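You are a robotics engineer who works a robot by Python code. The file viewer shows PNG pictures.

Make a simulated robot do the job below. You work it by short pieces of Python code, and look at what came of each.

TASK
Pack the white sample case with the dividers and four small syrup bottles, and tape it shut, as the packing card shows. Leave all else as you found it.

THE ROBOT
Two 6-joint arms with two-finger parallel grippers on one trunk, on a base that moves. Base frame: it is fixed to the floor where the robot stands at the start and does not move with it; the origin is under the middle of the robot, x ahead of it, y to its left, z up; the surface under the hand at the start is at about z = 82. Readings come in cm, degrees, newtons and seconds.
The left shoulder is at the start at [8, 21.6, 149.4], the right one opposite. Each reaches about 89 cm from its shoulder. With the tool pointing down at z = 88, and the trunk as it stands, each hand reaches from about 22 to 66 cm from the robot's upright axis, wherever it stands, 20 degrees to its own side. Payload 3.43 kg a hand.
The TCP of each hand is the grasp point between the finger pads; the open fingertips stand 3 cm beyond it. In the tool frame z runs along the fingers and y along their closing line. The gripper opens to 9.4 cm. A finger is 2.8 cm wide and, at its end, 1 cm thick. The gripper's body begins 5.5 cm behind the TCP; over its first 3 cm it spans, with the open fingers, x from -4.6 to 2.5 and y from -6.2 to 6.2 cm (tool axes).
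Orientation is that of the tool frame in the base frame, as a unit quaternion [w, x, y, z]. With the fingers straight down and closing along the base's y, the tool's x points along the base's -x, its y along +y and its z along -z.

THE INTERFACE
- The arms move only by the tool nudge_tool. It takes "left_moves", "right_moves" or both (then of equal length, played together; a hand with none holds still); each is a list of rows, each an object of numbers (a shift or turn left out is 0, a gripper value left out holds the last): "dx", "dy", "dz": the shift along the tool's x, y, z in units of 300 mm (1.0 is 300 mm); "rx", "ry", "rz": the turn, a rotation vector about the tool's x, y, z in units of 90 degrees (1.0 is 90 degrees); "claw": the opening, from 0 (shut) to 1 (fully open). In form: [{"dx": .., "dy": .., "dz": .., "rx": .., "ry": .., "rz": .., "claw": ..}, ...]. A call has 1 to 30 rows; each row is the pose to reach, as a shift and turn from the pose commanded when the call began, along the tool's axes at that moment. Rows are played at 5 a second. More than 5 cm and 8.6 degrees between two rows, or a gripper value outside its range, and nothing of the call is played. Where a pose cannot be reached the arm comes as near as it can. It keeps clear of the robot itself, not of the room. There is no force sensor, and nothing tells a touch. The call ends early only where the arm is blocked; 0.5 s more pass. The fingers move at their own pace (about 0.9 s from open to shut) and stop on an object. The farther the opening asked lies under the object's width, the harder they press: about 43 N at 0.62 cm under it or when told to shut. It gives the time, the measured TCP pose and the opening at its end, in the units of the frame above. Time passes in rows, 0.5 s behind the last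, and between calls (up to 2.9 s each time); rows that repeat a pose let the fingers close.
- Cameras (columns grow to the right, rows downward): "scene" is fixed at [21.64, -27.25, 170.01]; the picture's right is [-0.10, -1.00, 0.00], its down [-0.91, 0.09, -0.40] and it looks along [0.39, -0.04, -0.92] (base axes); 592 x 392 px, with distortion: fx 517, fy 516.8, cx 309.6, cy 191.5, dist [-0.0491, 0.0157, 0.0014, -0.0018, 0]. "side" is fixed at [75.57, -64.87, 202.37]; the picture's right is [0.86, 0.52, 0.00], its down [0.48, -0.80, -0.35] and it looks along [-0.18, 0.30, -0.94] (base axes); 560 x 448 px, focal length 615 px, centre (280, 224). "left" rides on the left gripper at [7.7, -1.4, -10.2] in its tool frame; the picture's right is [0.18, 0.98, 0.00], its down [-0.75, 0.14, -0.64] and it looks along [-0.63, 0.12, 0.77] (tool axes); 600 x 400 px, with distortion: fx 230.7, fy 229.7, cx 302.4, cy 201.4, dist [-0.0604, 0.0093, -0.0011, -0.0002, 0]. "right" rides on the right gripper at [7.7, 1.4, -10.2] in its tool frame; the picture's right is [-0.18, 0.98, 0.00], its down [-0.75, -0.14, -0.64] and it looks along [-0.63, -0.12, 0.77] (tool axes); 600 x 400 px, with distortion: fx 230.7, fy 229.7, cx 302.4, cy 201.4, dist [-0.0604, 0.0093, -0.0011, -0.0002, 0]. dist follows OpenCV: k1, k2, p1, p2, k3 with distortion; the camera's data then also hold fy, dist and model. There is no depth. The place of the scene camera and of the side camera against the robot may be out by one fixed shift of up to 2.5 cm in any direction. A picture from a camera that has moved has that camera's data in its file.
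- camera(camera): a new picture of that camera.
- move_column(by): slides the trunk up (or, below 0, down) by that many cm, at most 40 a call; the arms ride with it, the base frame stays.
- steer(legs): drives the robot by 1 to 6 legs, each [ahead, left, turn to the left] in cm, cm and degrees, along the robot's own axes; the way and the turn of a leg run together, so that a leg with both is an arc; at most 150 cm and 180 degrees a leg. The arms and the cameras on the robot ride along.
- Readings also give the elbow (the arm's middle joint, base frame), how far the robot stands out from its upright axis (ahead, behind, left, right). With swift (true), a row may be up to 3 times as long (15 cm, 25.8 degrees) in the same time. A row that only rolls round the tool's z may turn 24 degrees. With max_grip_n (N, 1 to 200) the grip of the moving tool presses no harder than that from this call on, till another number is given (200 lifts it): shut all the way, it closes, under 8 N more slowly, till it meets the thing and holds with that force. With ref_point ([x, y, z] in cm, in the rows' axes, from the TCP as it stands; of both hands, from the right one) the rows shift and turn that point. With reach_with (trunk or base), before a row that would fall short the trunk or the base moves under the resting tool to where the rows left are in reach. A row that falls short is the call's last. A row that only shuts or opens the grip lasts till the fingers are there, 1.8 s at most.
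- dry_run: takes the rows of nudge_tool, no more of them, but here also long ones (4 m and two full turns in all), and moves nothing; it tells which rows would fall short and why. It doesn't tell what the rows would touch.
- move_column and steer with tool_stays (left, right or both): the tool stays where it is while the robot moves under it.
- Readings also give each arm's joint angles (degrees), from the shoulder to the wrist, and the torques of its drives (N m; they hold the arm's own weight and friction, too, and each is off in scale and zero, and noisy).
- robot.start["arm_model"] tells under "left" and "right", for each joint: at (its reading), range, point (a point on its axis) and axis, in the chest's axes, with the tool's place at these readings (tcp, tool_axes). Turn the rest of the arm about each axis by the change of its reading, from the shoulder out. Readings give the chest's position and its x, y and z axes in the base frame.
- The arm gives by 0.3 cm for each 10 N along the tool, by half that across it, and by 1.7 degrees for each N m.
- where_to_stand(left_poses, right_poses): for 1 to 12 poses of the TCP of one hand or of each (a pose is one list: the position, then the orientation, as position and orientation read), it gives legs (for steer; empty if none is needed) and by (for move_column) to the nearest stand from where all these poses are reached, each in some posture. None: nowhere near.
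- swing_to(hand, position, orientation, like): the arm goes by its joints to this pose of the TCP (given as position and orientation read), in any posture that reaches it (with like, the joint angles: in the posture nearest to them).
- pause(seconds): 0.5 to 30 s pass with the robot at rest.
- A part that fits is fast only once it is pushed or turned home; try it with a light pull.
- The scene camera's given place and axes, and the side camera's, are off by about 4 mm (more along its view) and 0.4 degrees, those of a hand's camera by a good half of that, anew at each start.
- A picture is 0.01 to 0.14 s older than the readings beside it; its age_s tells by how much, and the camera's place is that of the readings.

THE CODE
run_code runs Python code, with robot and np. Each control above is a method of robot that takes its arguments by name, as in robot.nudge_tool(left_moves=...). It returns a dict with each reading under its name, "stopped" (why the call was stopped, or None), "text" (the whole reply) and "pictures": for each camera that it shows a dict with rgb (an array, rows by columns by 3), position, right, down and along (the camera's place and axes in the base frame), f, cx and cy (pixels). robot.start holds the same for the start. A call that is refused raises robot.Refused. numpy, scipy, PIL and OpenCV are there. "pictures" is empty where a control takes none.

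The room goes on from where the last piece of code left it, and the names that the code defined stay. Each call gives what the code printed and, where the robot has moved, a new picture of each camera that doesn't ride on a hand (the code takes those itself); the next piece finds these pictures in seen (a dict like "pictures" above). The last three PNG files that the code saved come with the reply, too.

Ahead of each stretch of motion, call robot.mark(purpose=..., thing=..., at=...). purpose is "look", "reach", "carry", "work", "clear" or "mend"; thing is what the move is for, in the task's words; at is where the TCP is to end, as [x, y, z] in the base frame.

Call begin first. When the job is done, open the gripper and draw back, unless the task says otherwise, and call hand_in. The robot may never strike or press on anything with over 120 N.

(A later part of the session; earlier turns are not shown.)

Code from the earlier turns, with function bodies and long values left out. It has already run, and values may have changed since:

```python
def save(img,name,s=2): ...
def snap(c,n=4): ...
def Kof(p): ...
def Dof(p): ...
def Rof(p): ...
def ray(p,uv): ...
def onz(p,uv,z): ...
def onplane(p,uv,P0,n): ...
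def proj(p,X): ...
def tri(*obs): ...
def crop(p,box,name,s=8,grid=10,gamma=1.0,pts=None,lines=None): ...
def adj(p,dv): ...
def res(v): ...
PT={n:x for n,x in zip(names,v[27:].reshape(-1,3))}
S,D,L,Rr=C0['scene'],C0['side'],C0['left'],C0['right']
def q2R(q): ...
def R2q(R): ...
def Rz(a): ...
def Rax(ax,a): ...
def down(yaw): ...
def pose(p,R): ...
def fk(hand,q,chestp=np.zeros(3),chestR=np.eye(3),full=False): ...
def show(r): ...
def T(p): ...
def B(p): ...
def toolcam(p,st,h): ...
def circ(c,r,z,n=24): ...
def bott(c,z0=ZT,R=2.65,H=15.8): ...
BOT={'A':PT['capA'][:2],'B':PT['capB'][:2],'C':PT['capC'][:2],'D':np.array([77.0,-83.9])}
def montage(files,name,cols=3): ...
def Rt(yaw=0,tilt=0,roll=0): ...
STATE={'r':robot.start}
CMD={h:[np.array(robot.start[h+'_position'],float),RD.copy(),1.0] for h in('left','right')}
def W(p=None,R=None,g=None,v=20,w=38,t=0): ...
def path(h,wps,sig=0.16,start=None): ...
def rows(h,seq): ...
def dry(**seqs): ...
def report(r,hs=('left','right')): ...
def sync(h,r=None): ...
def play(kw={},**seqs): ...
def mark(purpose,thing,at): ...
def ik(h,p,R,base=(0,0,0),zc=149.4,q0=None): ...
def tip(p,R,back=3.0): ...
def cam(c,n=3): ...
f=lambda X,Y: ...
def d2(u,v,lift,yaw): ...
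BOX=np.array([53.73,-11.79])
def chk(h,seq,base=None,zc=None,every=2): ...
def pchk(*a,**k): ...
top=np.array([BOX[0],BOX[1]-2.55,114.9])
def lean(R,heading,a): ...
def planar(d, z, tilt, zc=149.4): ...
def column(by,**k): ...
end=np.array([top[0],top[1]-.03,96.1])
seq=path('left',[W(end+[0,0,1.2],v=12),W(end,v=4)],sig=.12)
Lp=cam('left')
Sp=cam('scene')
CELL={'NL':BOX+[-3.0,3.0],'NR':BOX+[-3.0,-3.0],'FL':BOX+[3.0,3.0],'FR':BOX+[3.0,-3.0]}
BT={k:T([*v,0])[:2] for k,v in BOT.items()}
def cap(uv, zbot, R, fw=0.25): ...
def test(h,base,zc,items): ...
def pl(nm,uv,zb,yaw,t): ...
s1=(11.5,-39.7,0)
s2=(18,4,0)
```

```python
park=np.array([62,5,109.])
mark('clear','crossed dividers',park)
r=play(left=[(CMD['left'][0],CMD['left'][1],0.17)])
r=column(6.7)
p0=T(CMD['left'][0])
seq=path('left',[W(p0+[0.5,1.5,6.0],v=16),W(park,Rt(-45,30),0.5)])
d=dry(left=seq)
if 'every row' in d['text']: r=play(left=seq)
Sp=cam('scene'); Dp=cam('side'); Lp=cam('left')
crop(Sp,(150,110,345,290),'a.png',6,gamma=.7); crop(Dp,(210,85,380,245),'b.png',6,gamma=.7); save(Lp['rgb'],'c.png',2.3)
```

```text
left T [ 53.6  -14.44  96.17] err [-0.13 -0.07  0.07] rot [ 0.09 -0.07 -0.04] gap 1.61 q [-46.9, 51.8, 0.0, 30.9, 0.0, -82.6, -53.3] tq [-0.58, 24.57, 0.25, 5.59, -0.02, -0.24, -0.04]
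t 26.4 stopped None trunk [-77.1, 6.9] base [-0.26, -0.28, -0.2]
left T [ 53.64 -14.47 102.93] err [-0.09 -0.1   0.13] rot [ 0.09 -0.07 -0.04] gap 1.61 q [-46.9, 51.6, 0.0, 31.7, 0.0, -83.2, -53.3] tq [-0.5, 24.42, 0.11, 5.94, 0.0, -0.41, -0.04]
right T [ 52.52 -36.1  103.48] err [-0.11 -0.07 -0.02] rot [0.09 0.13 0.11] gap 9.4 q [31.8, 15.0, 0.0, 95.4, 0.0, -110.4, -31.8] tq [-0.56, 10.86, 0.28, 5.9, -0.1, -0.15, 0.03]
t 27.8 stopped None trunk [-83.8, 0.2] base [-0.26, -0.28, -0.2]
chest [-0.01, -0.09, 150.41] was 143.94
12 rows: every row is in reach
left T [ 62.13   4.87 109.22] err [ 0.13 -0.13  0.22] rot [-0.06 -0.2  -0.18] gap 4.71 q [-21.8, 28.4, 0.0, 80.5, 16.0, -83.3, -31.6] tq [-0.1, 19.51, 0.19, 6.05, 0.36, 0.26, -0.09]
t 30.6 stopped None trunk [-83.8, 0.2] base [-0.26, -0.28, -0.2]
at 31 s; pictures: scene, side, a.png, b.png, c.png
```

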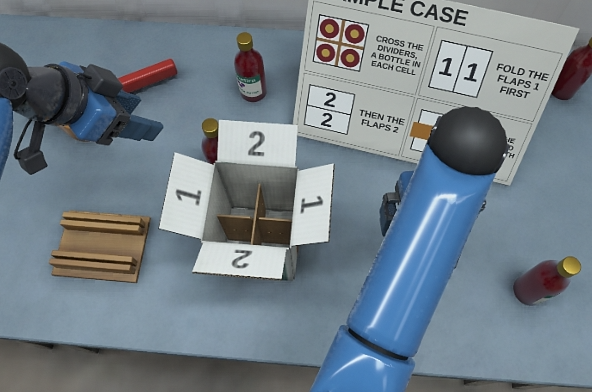

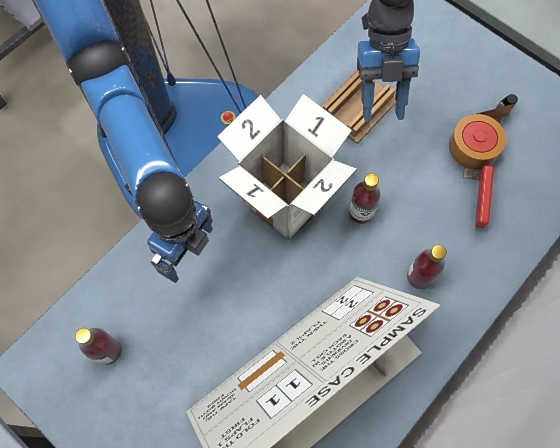

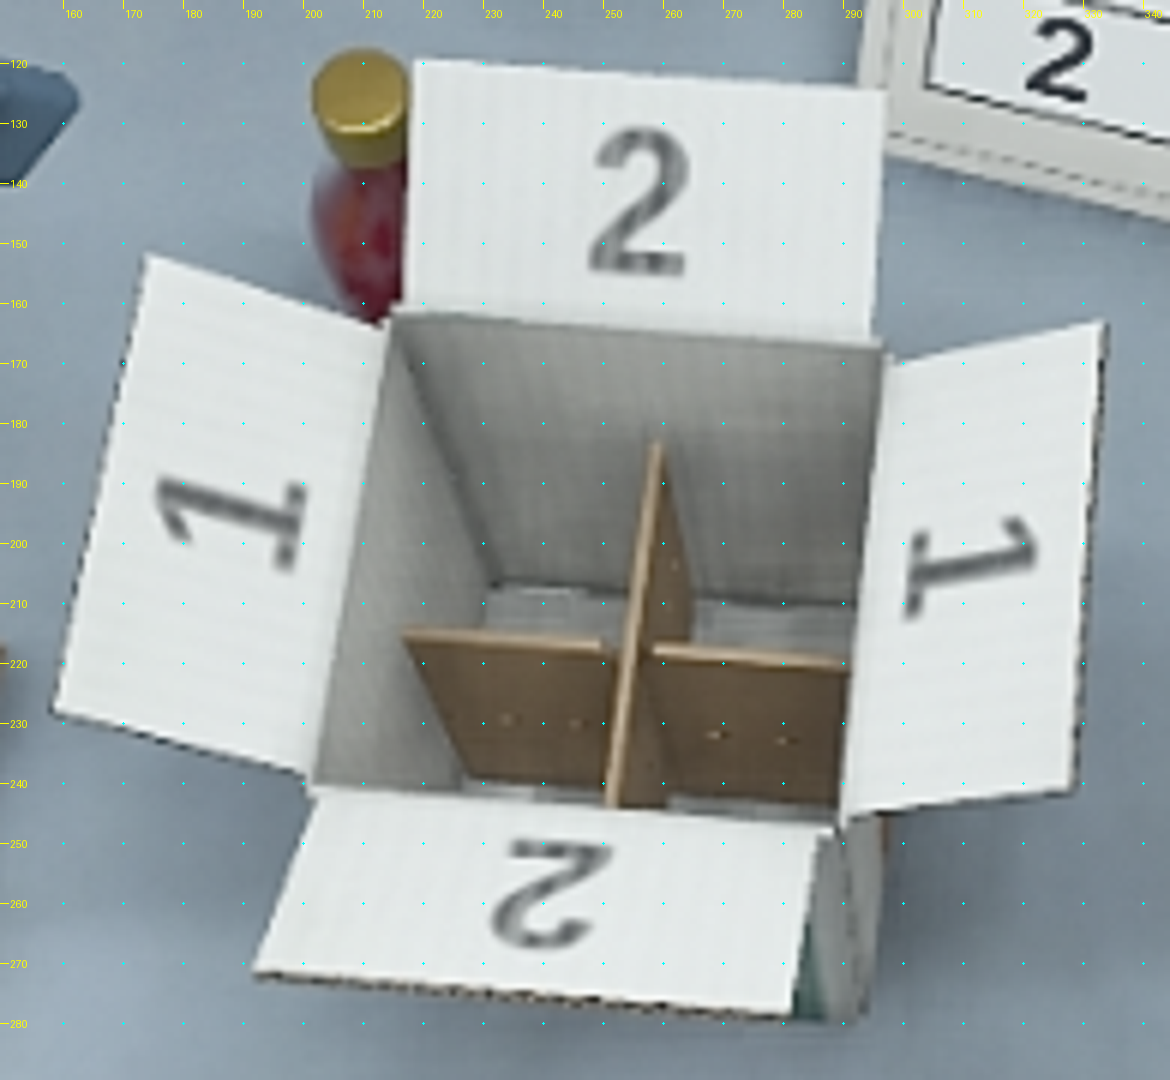

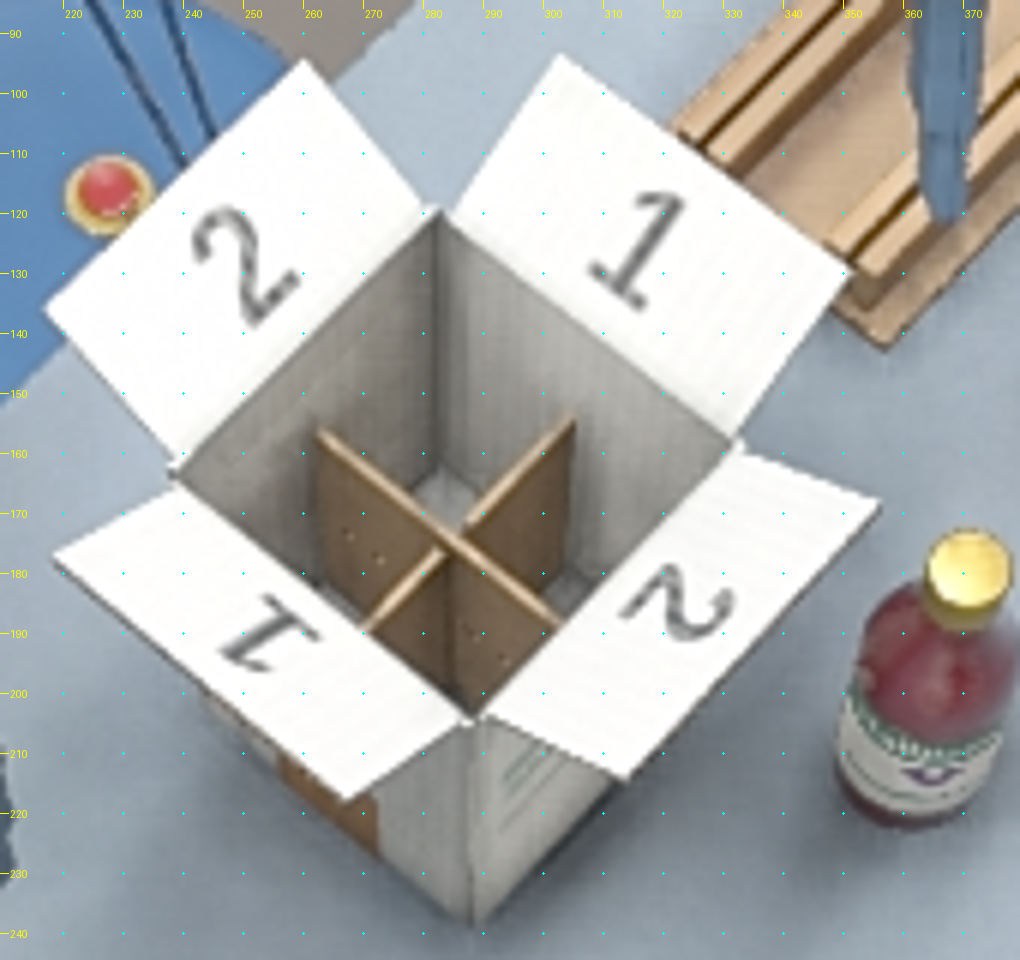

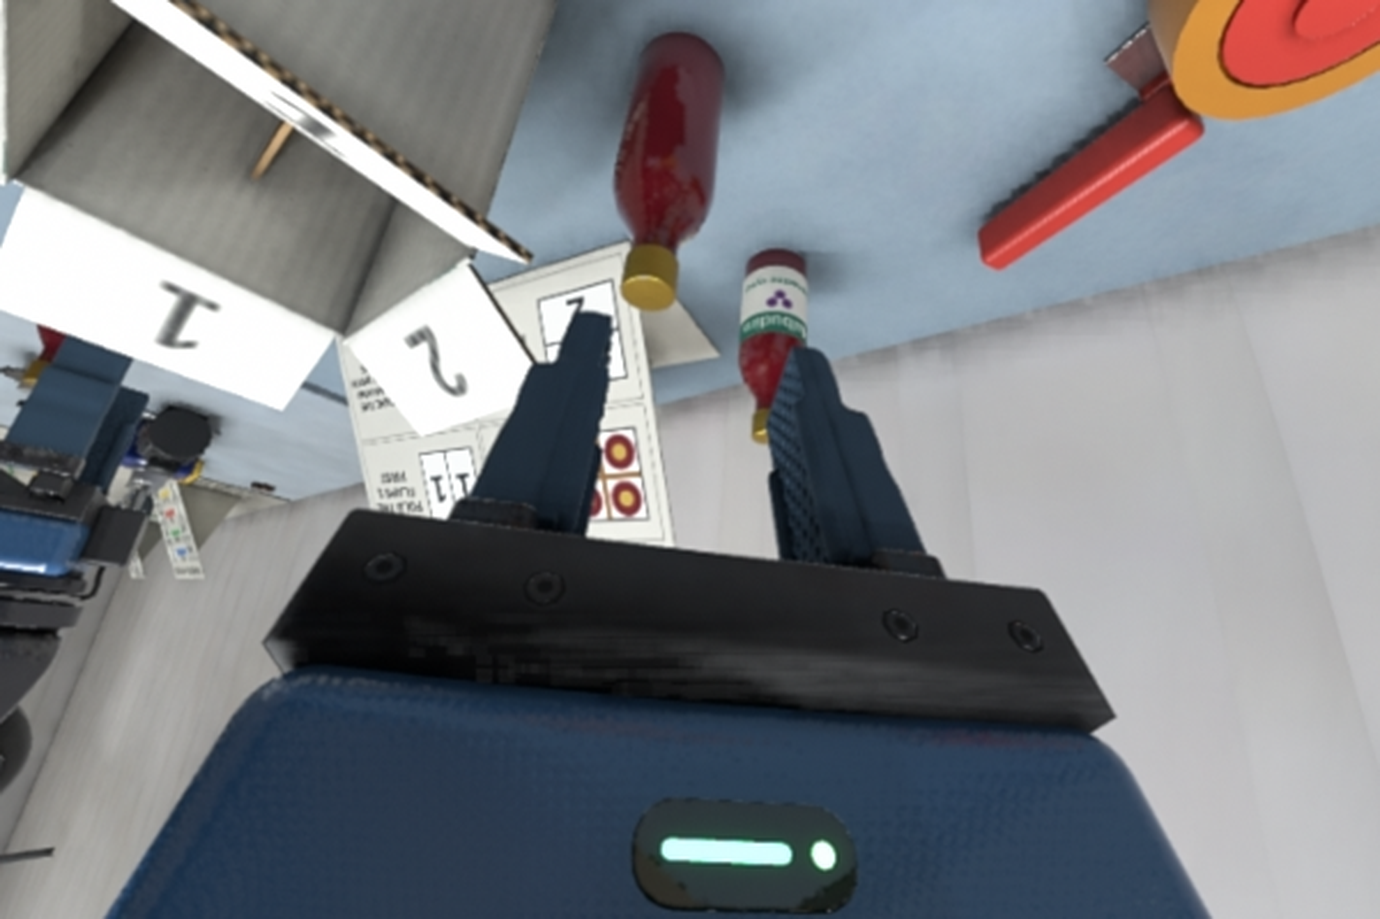

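```python
print('centre',T(tri((Sp,(254.5,217.5)),(Dp,(285,175)))[0]),'d1L',T(tri((Sp,(216.7,214.7)),(Dp,(304.5,154.5)))[0]))
print([T(onz(Sp,uv,94.7)) for uv in [(258.7,183.3),(251.3,243),(290,220.3)]],[T(onz(Dp,uv,94.7)) for uv in [(262.3,156),(302.5,189),(270.5,189.3)]])
print('capA',T(tri((Sp,(209.5,124.5)),(Dp,(371.1,179.1)),(Lp,f(648,292)))[0]))
def drive(target,heading=None,**k):
    r=STATE['r']; x,y=r['chest position'][:2]; a=np.degrees(np.arctan2(r['chest axes'][0][1],r['chest axes'][0][0]))
    d=Rz(-a)@(B([*target,0])-[x,y,0]); leg=[float(d[0]),float(d[1]),0. if heading is None else float(heading-a)]
    print('leg',leg); r=robot.steer(legs=[leg],**k); report(r); print('chest',T(r['chest position']),r['chest axes'][0]); return r
RC=Rt(25,30); gC=None
def cap(uv,zbot,R,fw=0.25,back=2.3):
    zt=T(R[:,2]); hd=np.array([zt[0],zt[1],0]); n=np.linalg.norm(hd); hd=hd/n if n>1e-3 else hd*0
    return np.array([uv[0],uv[1],zbot+15.85-.9])+fw*hd-back*zt
gC=cap(BT['C'],82.3,RC)
mark('reach','syrup bottle (near right)',gC)
r=drive((11.8,-39.5),tool_stays='both')
```

```text
centre [ 53.7  -11.82  94.46] d1L [53.68 -6.   94.49]
[array([ 59.39, -11.78,  94.7 ]), array([ 49.55, -11.81,  94.7 ]), array([ 53.61, -17.26,  94.7 ])] [array([ 47.78, -11.8 ,  94.7 ]), array([ 58.19, -11.98,  94.7 ]), array([ 53.65, -16.02,  94.7 ])]
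capA [67.39 -3.25 97.96]
leg [4.720151843064861, -40.877202976875694, 0.0]
left T [ 62.16   4.06 109.27] err [ 0.16 -0.94  0.27] rot [ 0.06 -0.21 -0.1 ] gap 4.71 q [26.5, 23.0, 0.0, 89.2, 30.8, -105.0, -71.8] tq [-0.5, 16.81, 0.21, 6.06, 0.55, -0.13, -0.03]
right T [ 52.86 -36.88 103.49] err [ 0.22 -0.85 -0.01] rot [0.11 0.02 0.11] gap 9.4 q [-28.4, 4.7, 0.0, 109.0, 0.0, -113.7, 28.4] tq [-0.32, 7.6, -0.07, 5.98, -0.05, -0.07, 0.03]
t 39.6 stopped None trunk [-83.6, 0.4] base [5.02, -41.63, -0.1]
chest [ 12.06 -40.15 150.47] [1.0, 0.0002, -0.0001]
at 40 s; pictures: scene, side
```

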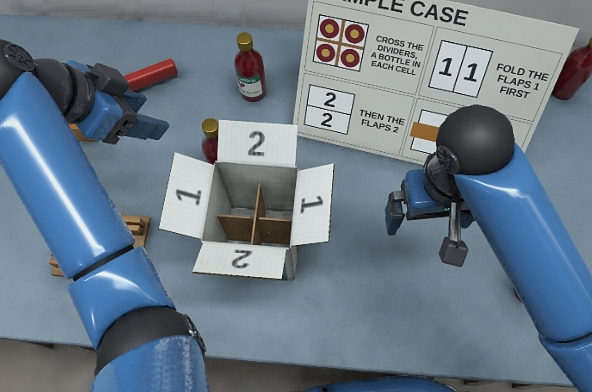

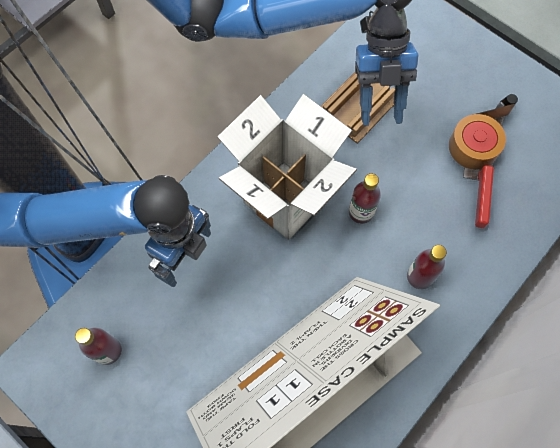

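```python
for h in CMD: sync(h)
pre=gC+[0,0,4.5]-1.5*T(RC[:,2])
seq=path('right',[W(pre,RC,0.52),W(gC,v=9)]); pchk('right',seq,every=4); d=dry(right=seq)
if 'every row' in d['text']:
    mark('reach','syrup bottle (near right)',gC)
    r=play(right=seq)
    Rp_=cam('right'); Dp=cam('side')
    crop(Rp_,(180,40,420,260),'a.png',5,gamma=.8,lines=bott(BOT['C'],H=15.8)); crop(Dp,(20,260,170,400),'b.png',6,gamma=.8)
```

```text
0 [ 52.7 -37.5 103.5] [ -28.    3.  111.   -0. -113.   27.] 0.0
4 [ 49.3 -50.7 104.5] [ -9. -22. 134.   1. -93.  -0.] 0.0
8 [ 47.6 -58.6 102.1] [ 21. -34. 133.  18. -75. -37.] 0.0
11 [ 47.9 -58.4  99.2] [ 21. -33. 128.  18. -70. -38.] 0.0
12 rows: right hand would fall short: row 8, 9, 10, 11, 12 (row 8: the arm would meet the robot's body; short by 1.2 cm and 2.0 degrees; no clear posture reaches the last pose from here; it does with the base -7.1 cm ahead and 7.1 to the left; it does with the tool turned by [-13.0, -3.0, -7.0] degrees about the base axes; with reach_with the robot looks for a place from which the rows are in reach)
at 40 s; pictures: scene, side
```

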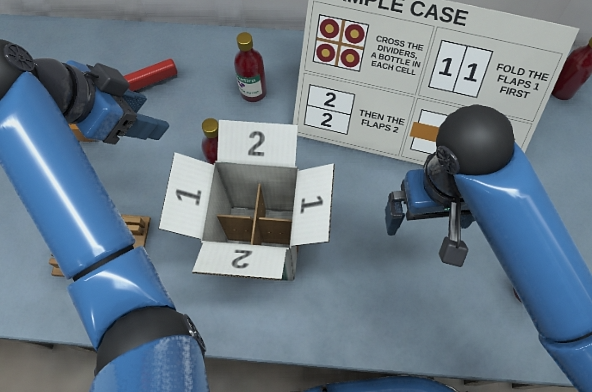

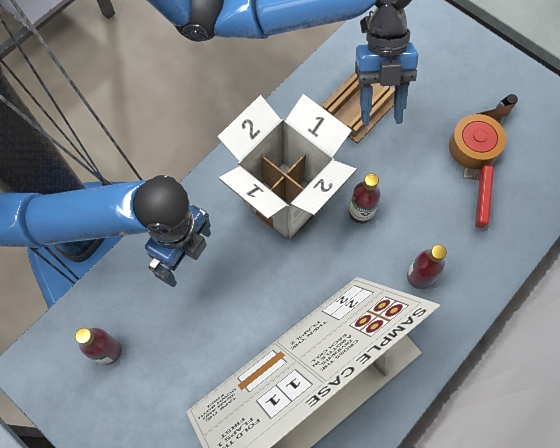

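```python
for yaw in (0,-20,70,90):
    RC=Rt(yaw,30); gC=cap(BT['C'],82.3,RC); pre=gC+[0,0,4.5]-1.5*T(RC[:,2])
    seq=path('right',[W(pre,RC,0.52),W(gC,v=9)]); print(yaw); pchk('right',seq,every=6); d=dry(right=seq)
```

```text
0
0 [ 52.7 -37.4 103.5] [ -28.    4.  110.   -0. -113.   28.] 0.0
6 [ 47.5 -56.6 104.6] [ -3. -34. 138.  -6. -77.  12.] 0.0
11 [ 47.8 -58.   99.2] [  2. -35. 129.  -4. -64.   9.] 0.0
12 rows: every row is in reach
-20
0 [ 52.7 -37.4 103.5] [ -28.    4.  110.   -0. -113.   28.] 0.0
6 [ 47.6 -56.1 104.6] [-15. -30. 137. -19. -86.  41.] 0.0
11 [ 47.9 -57.7  99.2] [-11. -32. 127. -20. -73.  44.] 0.0
12 rows: every row is in reach
70
0 [ 52.8 -37.3 103.5] [ -28.    4.  110.    0. -113.   27.] 0.0
6 [ 49.9 -51.3 104.5] [   3.  -18.  131.   16. -100.  -36.] 0.0
12 [ 48.3 -59.  100.5] [  32.  -20.  122.   31. -102.  -86.] 0.0
14 [ 48.4 -58.9  99.2] [  32.  -20.  120.   30. -100.  -87.] 0.0
15 rows: right hand would fall short: row 10, 11, 12, 13, 14, 15 (row 10: the arm would meet the robot's body; short by 0.8 cm and 2.0 degrees; no clear posture reaches the last pose from here; it does with the base 0.0 cm ahead and 10.0 to the left; it does with the tool turned by [-13.0, 8.0, 0.0] degrees about the base axes; with reach_with the robot looks for a place from which the rows are in reach)
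90
0 [ 52.8 -37.2 103.5] [ -28.    4.  110.    0. -113.   27.] 0.0
6 [ 50.7 -48.6 104.3] [  -3.  -13.  127.   14. -105.  -32.] 0.0
12 [ 48.7 -59.4 104. ] [  31.  -14.  123.   31. -115.  -98.] 0.73
16 [ 48.7 -58.9  99.2] [  30.  -14.  115.   30. -110. -102.] 0.0
17 rows: right hand would fall short: row 12, 13 (row 12: joint 5 at its end (1 is at the shoulder); short by 1.0 cm and 4.0 degrees; another posture of the arm reaches the last pose; with reach_with the robot looks for a place from which the rows are in reach)
at 40 s; pictures: scene, side
```

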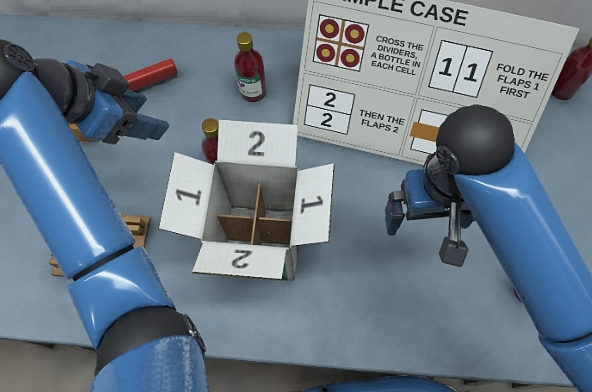

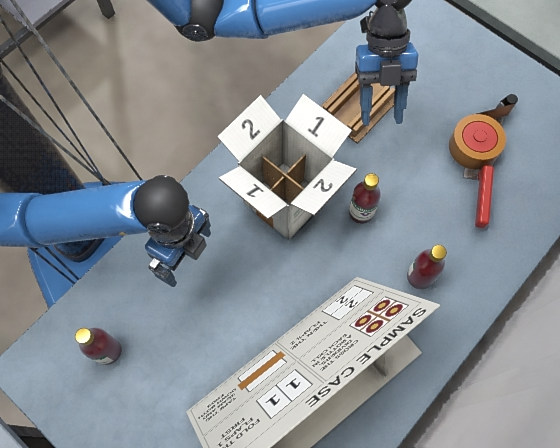

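```python
RC=Rt(0,30); gC=cap(BT['C'],82.3,RC); pre=gC+[0,0,4.5]-1.5*T(RC[:,2])
seq=path('right',[W(pre,RC,0.52),W(gC,v=9)])
mark('reach','syrup bottle (near right)',gC)
r=play(right=seq)
Rp_=cam('right'); Dp=cam('side')
crop(Rp_,(180,0,420,260),'a.png',4.5,gamma=.8,lines=bott(BOT['C'],H=15.8)); crop(Dp,(20,260,170,400),'b.png',6,gamma=.8)
```

```text
right T [ 47.8  -58.02  99.29] err [-0.01  0.02  0.05] rot [ 0.09 -0.02  0.02] gap 4.98 q [2.1, -35.5, 0.0, 128.9, -4.4, -63.7, 8.9] tq [-0.29, -1.84, 0.04, 6.46, -0.12, 0.39, 0.03]
t 42.3 stopped None trunk [-83.6, 0.4] base [5.02, -41.63, -0.1]
at 42 s; pictures: scene, side, a.png, b.png
```

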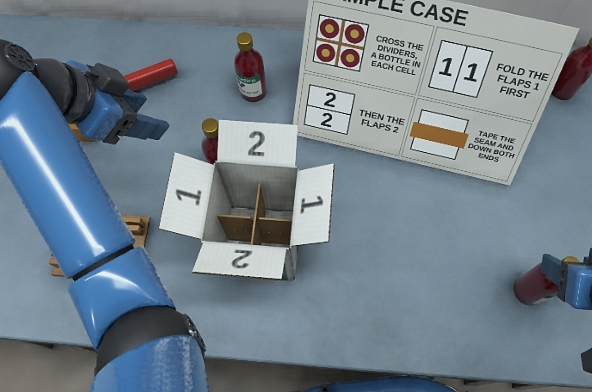

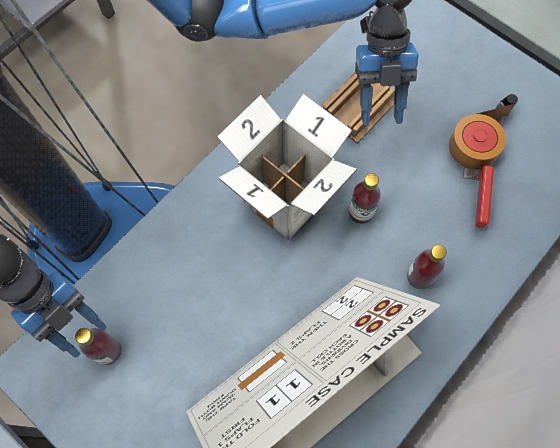

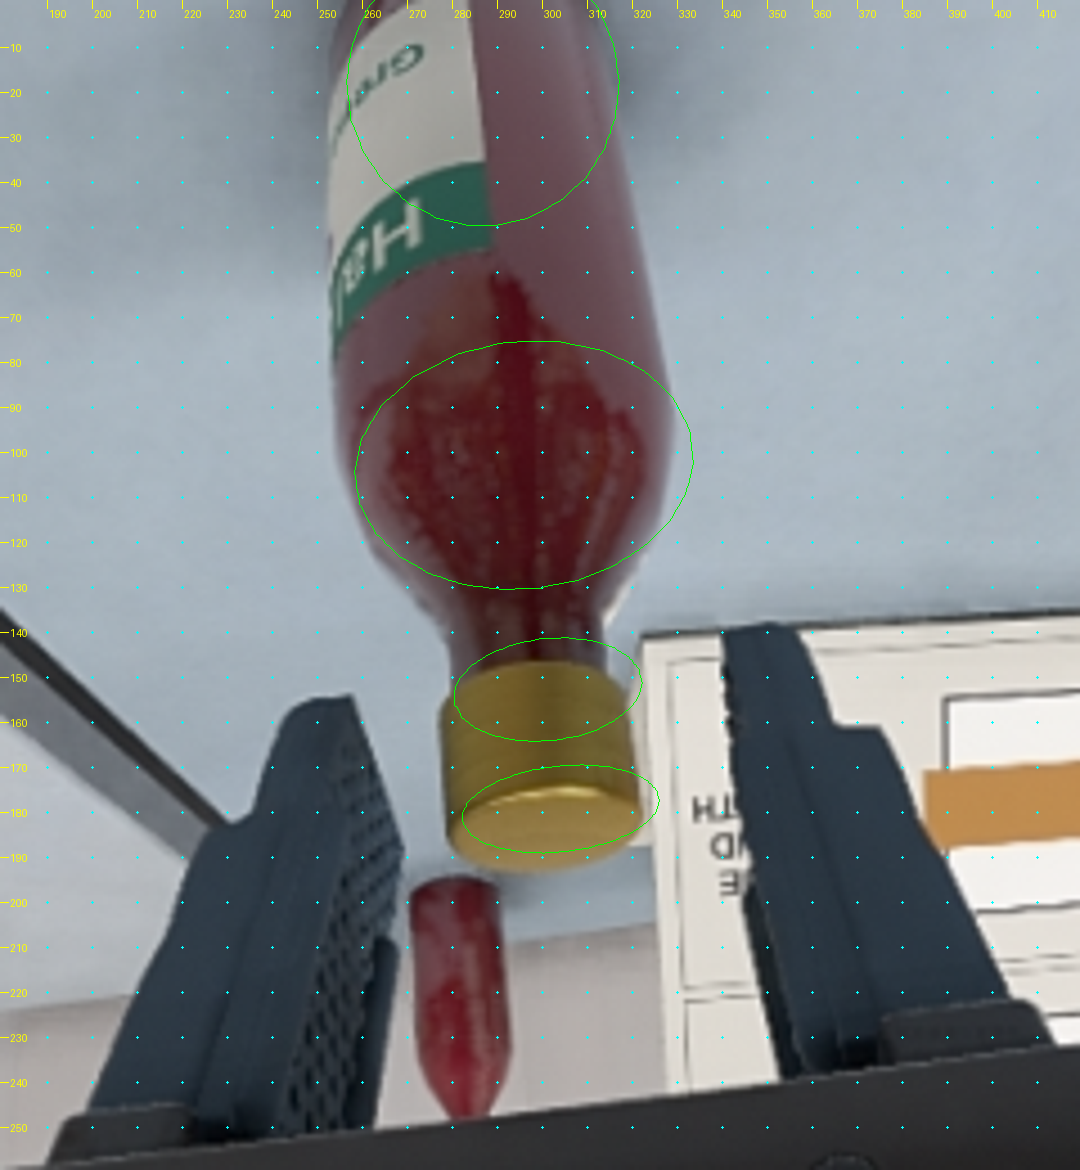

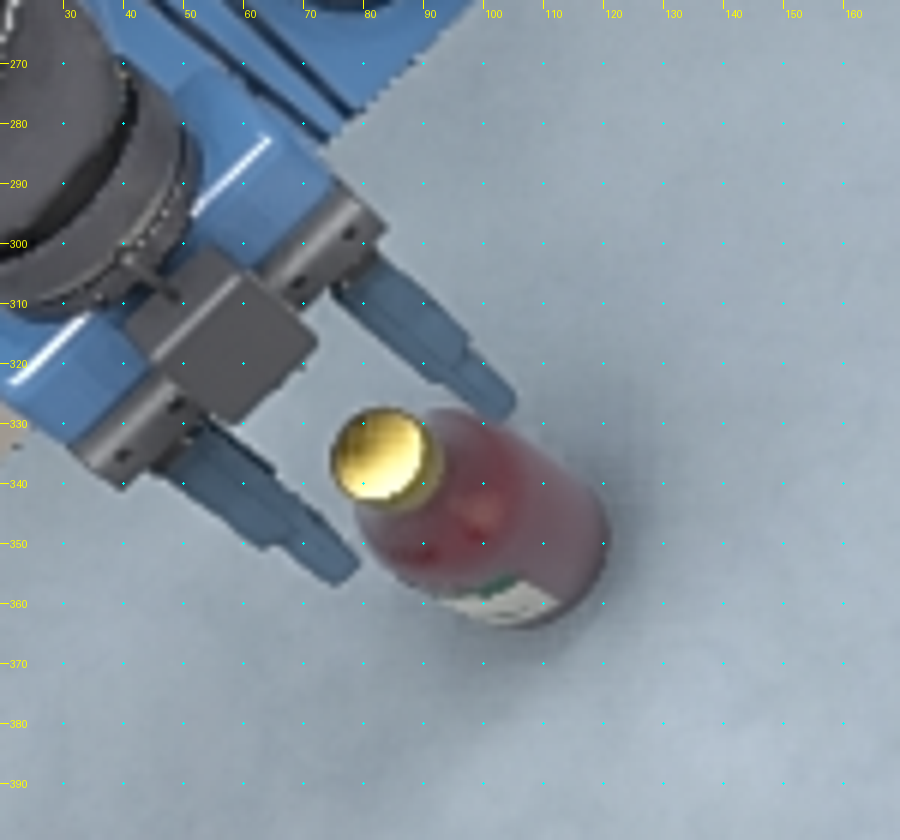

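```python
X,e=tri((Rp_,(300.5,183.5)),(D,(82.3,335.1)),(S,(571.3,264.5))); print(T(X),e)
def bw(uv,zb,yaw,t=30,g=0.,ln=None,**k):
    R=Rt(yaw,t); p=cap(uv,zb,R)
    if ln: R=lean(R,*ln)
    return W(p,R,g,**k)
gC2=gC+[0.05,-0.15,0.05]
start=(B(gC2),RC,0.)
wps=[W(gC2+[0,0,3],v=10),bw((54,-42),96,30),bw((53.5,-28),105,65),bw((51,-18),105,88,v=18),bw(CELL['NL'],103.3,90,v=14),bw(CELL['NL'],101.3,90,v=7)]
seq=path('right',wps,start=start); pchk('right',seq,every=3); d=dry(right=seq)
if 'every row' in d['text']:
    mark('reach','syrup bottle (near right)',gC2)
    r=play(dict(max_grip_n=200),right=[(B(gC2),RC,0.4),(B(gC2),RC,0.)])
    mark('carry','syrup bottle (near right)',T(seq[-1][0]))
    r=play(right=seq)
    Rp_=cam('right'); Sp=cam('scene'); Dp=cam('side')
    ls=bott(B([*CELL['NL'],0]),101.3)
    crop(Rp_,(130,0,470,260),'a.png',3.5,gamma=.9,lines=ls); crop(Sp,(130,80,345,290),'b.png',5,gamma=.8,lines=ls); crop(Dp,(200,60,380,245),'c.png',5,gamma=.8,lines=ls)
```

```text
[ 48.71 -58.13  98.28] [0.15, 0.08, 0.08]
0 [ 47.9 -58.2  99.6] [  3. -35. 129.  -4. -64.   8.] 0.0
3 [ 49.1 -54.4 104.8] [ -6. -31. 137.  -4. -76.   8.] 0.0
6 [ 52.3 -45.  111.2] [-19. -16. 139.  -2. -93.   3.] 0.0
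9 [ 53.2 -36.4 117. ] [ -26.   -1.  138.    5. -107.   -7.] 0.0
12 [ 52.8 -27.5 121.8] [ -32.   14.  130.   14. -115.  -17.] 0.08
15 [ 51.1 -18.4 121.8] [ -39.   22.  116.   19. -112.  -26.] 0.0
18 [ 50.8 -10.7 120.2] [ -45.   29.  101.   17. -104.  -27.] 0.0
21 [ 50.7  -9.7 118.2] [ -46.   28.   98.   17. -100.  -27.] 0.0
22 rows: every row is in reach
right T [ 47.79 -58.21  99.16] err [-0.07 -0.03 -0.13] rot [0.05 0.09 0.13] gap 2.59 q [2.6, -35.5, 0.0, 129.0, -4.0, -63.7, 8.3] tq [-0.96, -1.56, 0.38, 6.64, -0.23, 0.43, 0.04]
t 43.4 stopped None trunk [-83.6, 0.4] base [5.02, -41.63, -0.1]
right T [ 50.73  -9.51 118.22] err [ 0.    0.18 -0.02] rot [-0.48  0.13 -0.27] gap 2.59 q [-46.1, 28.7, 0.0, 97.3, 16.1, -100.3, -27.0] tq [-0.35, 15.58, 0.16, 7.32, 0.57, 0.79, 0.07]
t 48.8 stopped None trunk [-83.6, 0.4] base [5.02, -41.63, -0.1]
at 49 s; pictures: scene, side, a.png, b.png, c.png
```

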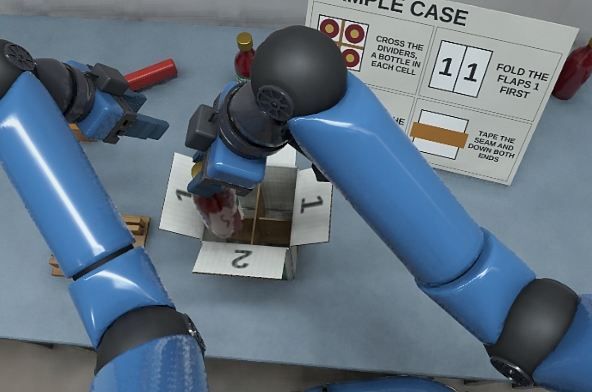

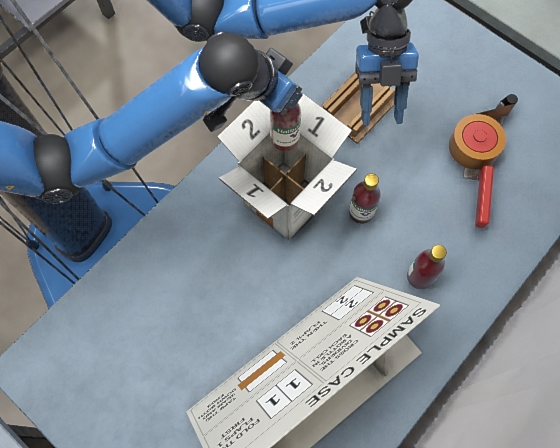

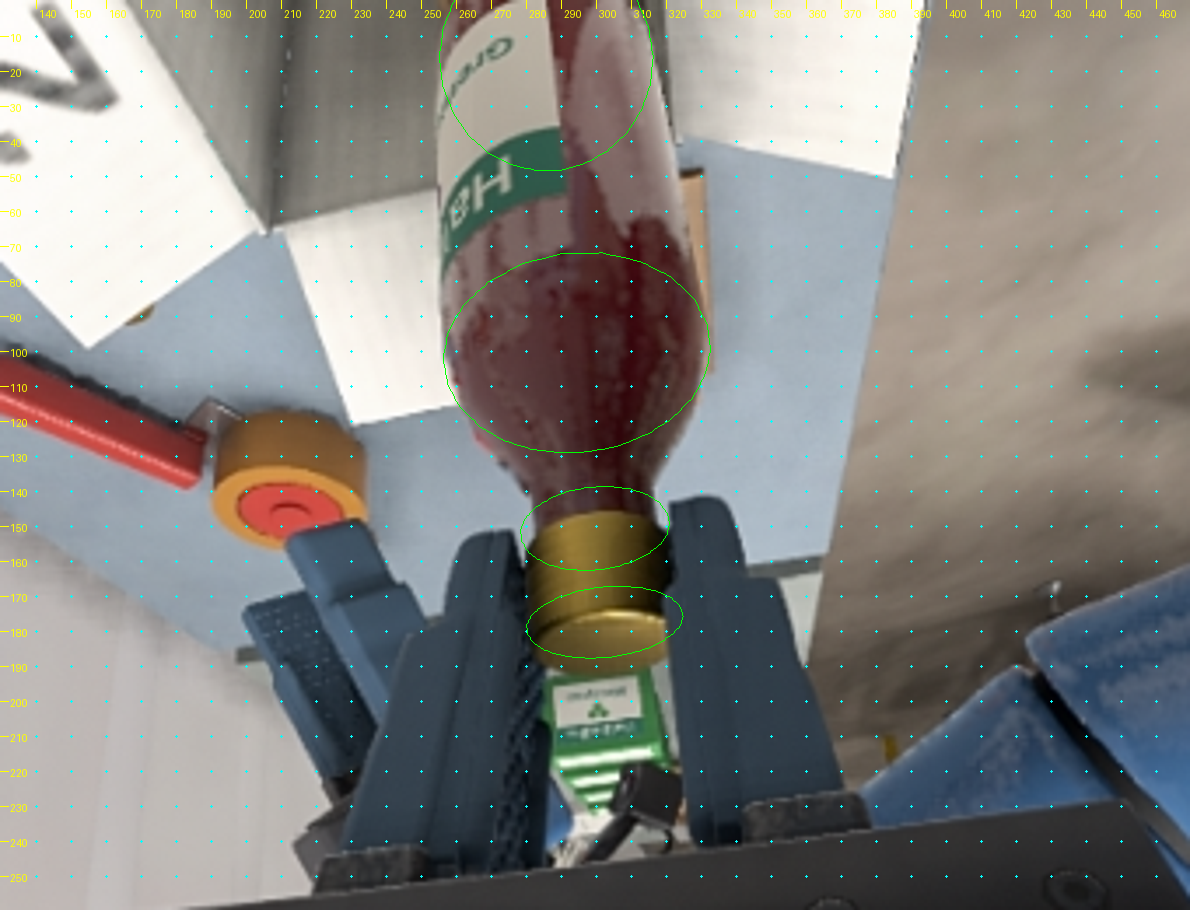

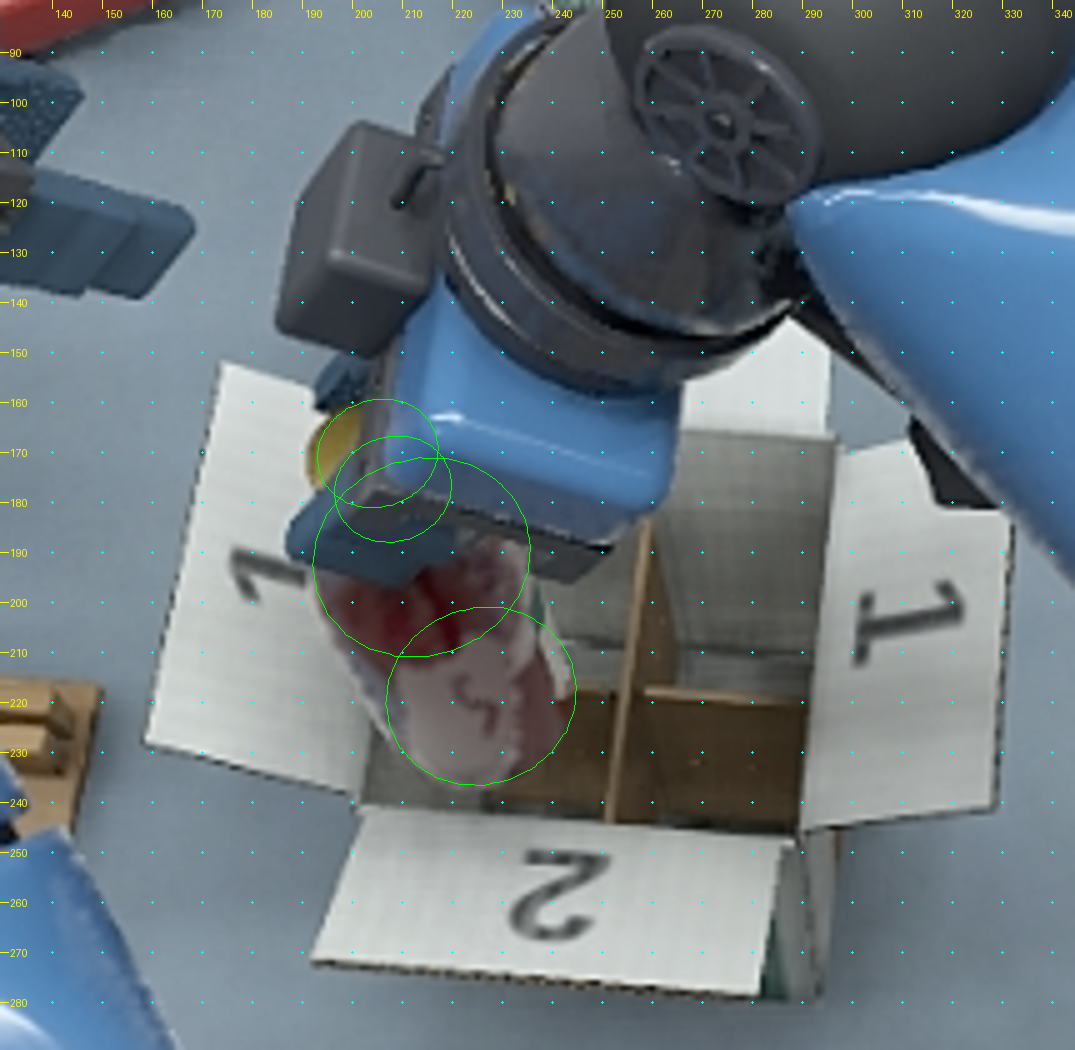

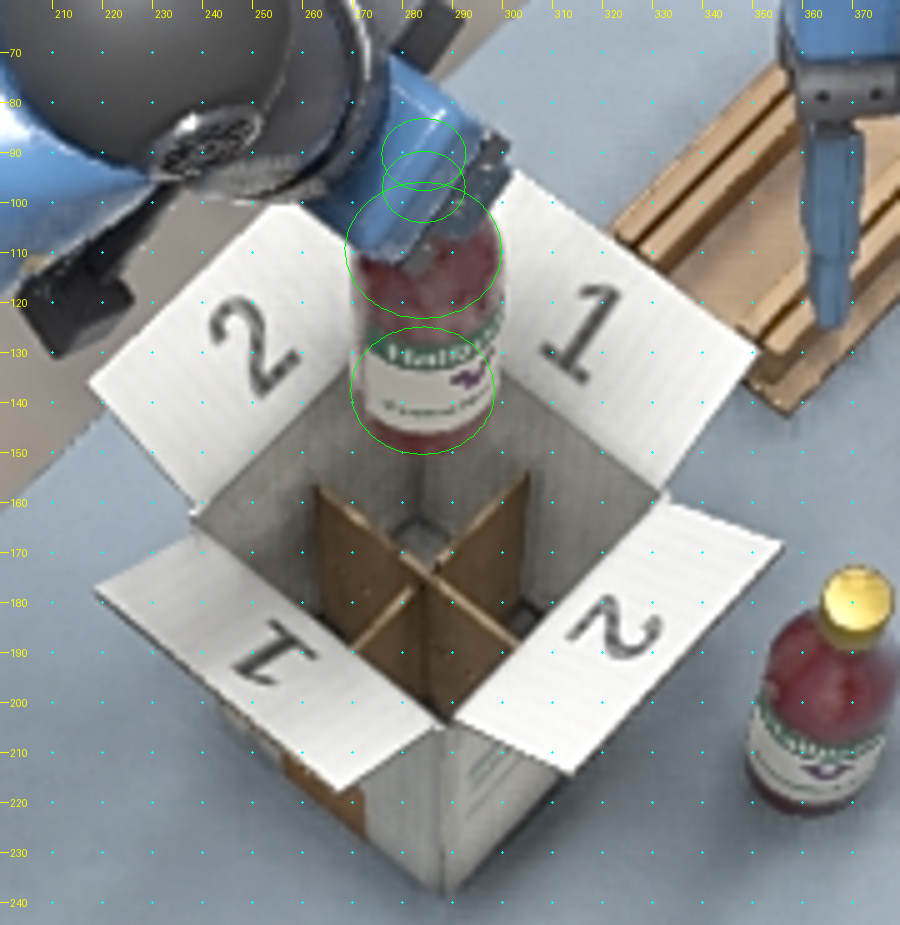

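```python
p0=T(CMD['right'][0]); sh=np.array([-0.02,-0.1,0]); e=p0+sh+[0,0,-18.7]
seq=path('right',[W(p0+sh+[0,0,-1.3],v=6),W(p0+sh+[0,0,-8],v=10),W(e+[0,0,1.2],v=14),W(e,v=4)],sig=.12)
mark('carry','syrup bottle (near right)',e)
r=play(right=seq)
Rp_=cam('right'); Sp=cam('scene'); Dp=cam('side')
ls=bott(B([*CELL['NL'],0]),82.6)
crop(Rp_,(130,0,470,260),'a.png',3,gamma=.7,lines=ls); crop(Sp,(130,100,345,290),'b.png',4,gamma=.8,pts=[PT[k] for k in PT if k[0]=='t' or k[-2] in '12']); crop(Dp,(200,60,380,245),'c.png',4,gamma=.8,pts=[PT[k] for k in PT if k[0]=='t' or k[-2] in '12'])
```

```text
right T [50.87 -9.95 99.93] err [ 0.16 -0.16  0.39] rot [ 0.13 -0.05 -0.33] gap 2.59 q [-45.9, 20.8, 0.0, 75.4, 17.1, -71.3, -35.7] tq [-0.59, 8.85, -0.18, 3.83, 0.06, 0.12, 0.04]
t 51.4 stopped None trunk [-83.6, 0.4] base [5.01, -41.64, -0.1]
at 51 s; pictures: scene, side, a.png, b.png, c.png
```

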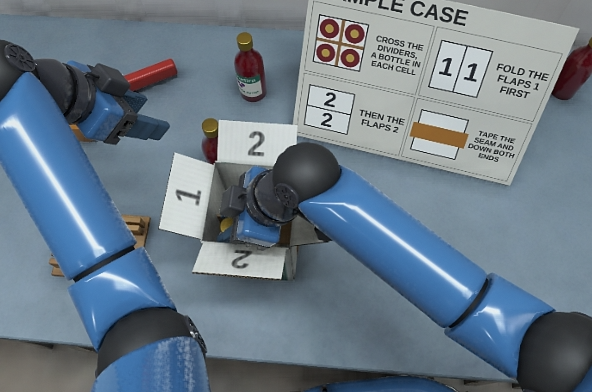

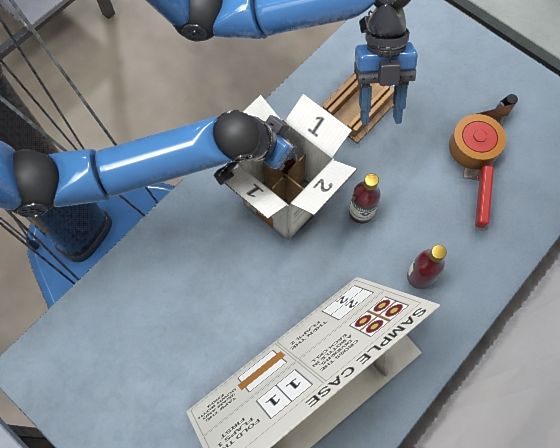

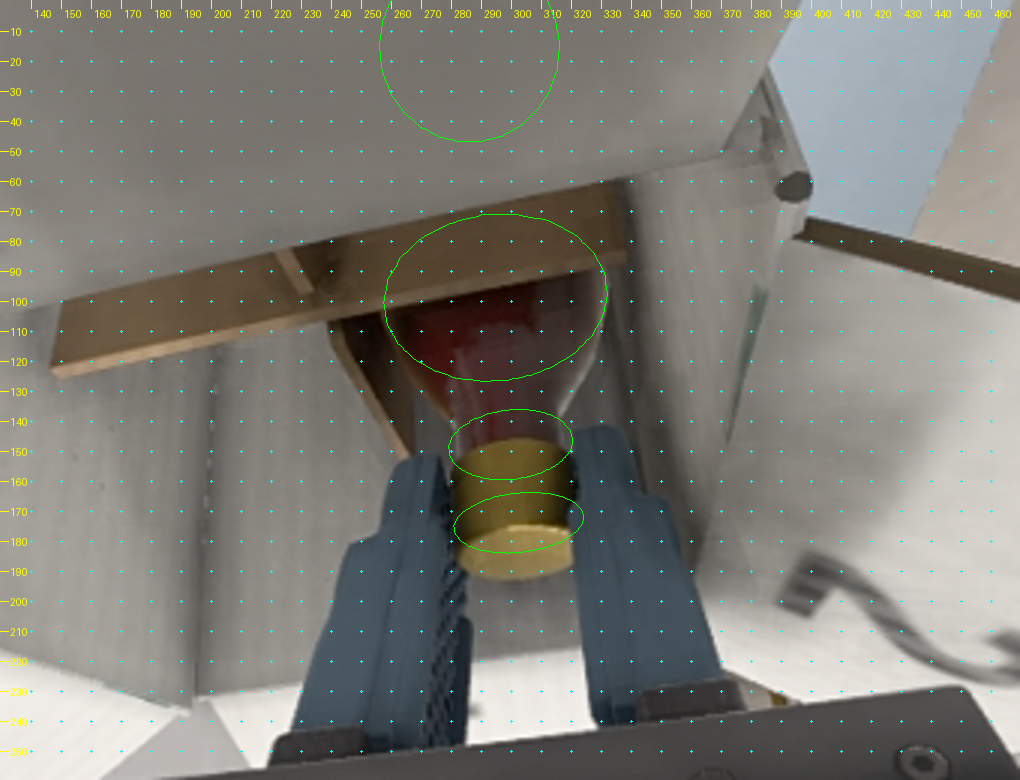

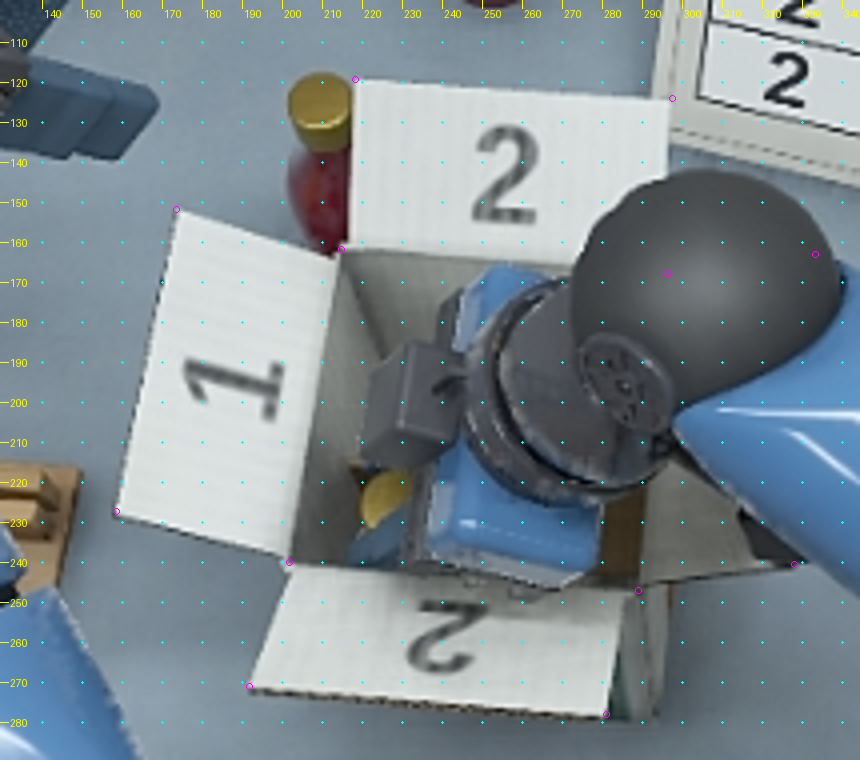

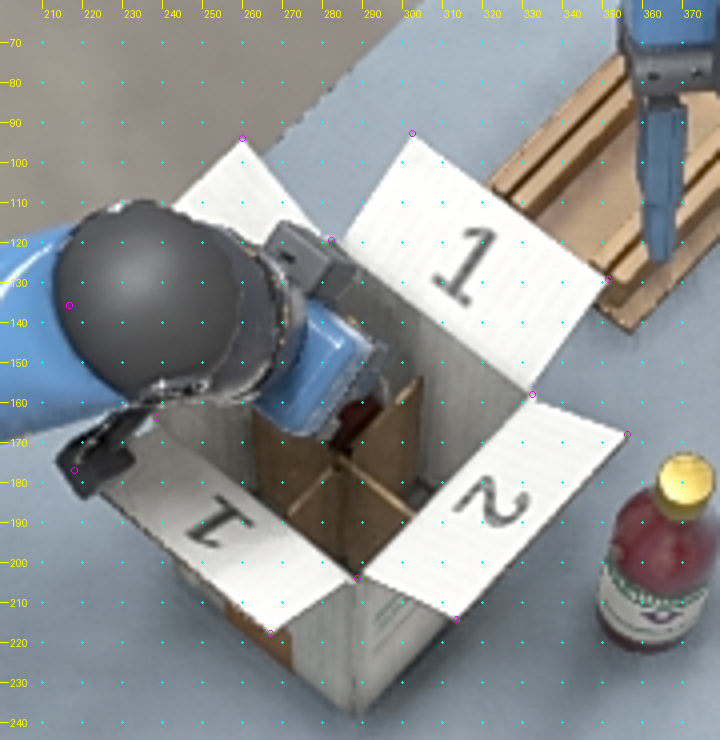

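```python
RDd=Rt(-5,30); gD=cap(BT['D'],82.35,RDd); preD=gD+[-2.0,0,3.8]
p0=T(CMD['right'][0])
rel=[(B(p0+[0.05,0,0.25]),CMD['right'][1],0.335)]
start=rel[0]
seq=path('right',[W(p0+[0.1,-1.2,9],v=16),W((56,-30,111),Rt(55,30),0.5),W((66,-60,109),Rt(10,30),v=22),W((76,-68,106),RDd,v=22),W(preD,RDd,0.56,v=16)],start=start)
pchk('right',seq,every=4); d=dry(right=seq)
if 'every row' in d['text']:
    mark('clear','syrup bottle (near right)',p0+[0.1,-1.2,9])
    r=play(right=rel)
    mark('reach','syrup bottle (far right)',preD)
    r=play(right=seq)
    Rp_=cam('right'); Sp=cam('scene'); Dp=cam('side')
    ls=bott(BOT['D'],H=15.9)
    crop(Rp_,(130,0,470,260),'a.png',4,gamma=.9,lines=ls); crop(Sp,(150,110,345,290),'b.png',5,gamma=.7,lines=bott(B([*CELL['NL'],0]),82.8,H=15.9)[2:],pts=[PT[k] for k in PT if k[0]=='t' or k[-2] in '12'])
```

```text
0 [ 50.8  -9.9 100.3] [-46.  21.  76.  17. -72. -36.] 0.0
4 [ 51.8 -14.5 109. ] [-43.  17.  97.  15. -88. -28.] 0.0
8 [ 55.7 -28.9 110.8] [-31.   4. 119.   8. -94. -14.] 0.0
12 [ 60.9 -44.8 110. ] [ -9.  -3. 126.   7. -93. -12.] 0.0
16 [ 67.  -60.3 108.7] [ 13.   0. 119.   6. -90. -11.] 0.0
20 [ 79.4 -68.3 105.2] [ 19.  18.  89.   2. -77.  -4.] 0.0
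24 [ 87.6 -69.  103.1] [ 18.  32.  63.   2. -65.  -4.] 0.0
25 rows: every row is in reach
right T [50.93 -9.82 99.64] err [ 0.17 -0.03 -0.15] rot [ 0.03  0.18 -0.27] gap 3.1 q [-45.7, 20.6, 0.0, 75.4, 17.3, -71.2, -35.9] tq [-0.67, 11.77, -0.02, 6.89, 0.23, 0.42, 0.09]
t 52.2 stopped None trunk [-83.6, 0.4] base [5.03, -41.62, -0.1]
right T [ 87.63 -69.23 103.27] err [ 0.   -0.21  0.18] rot [-0.3   0.03 -0.22] gap 5.17 q [18.7, 31.7, 0.0, 64.1, 1.6, -65.8, -3.6] tq [-0.51, 15.24, -0.19, 6.36, -0.01, 0.54, 0.06]
t 58.4 stopped None trunk [-83.6, 0.4] base [5.02, -41.63, -0.1]
at 58 s; pictures: scene, side, a.png, b.png
```

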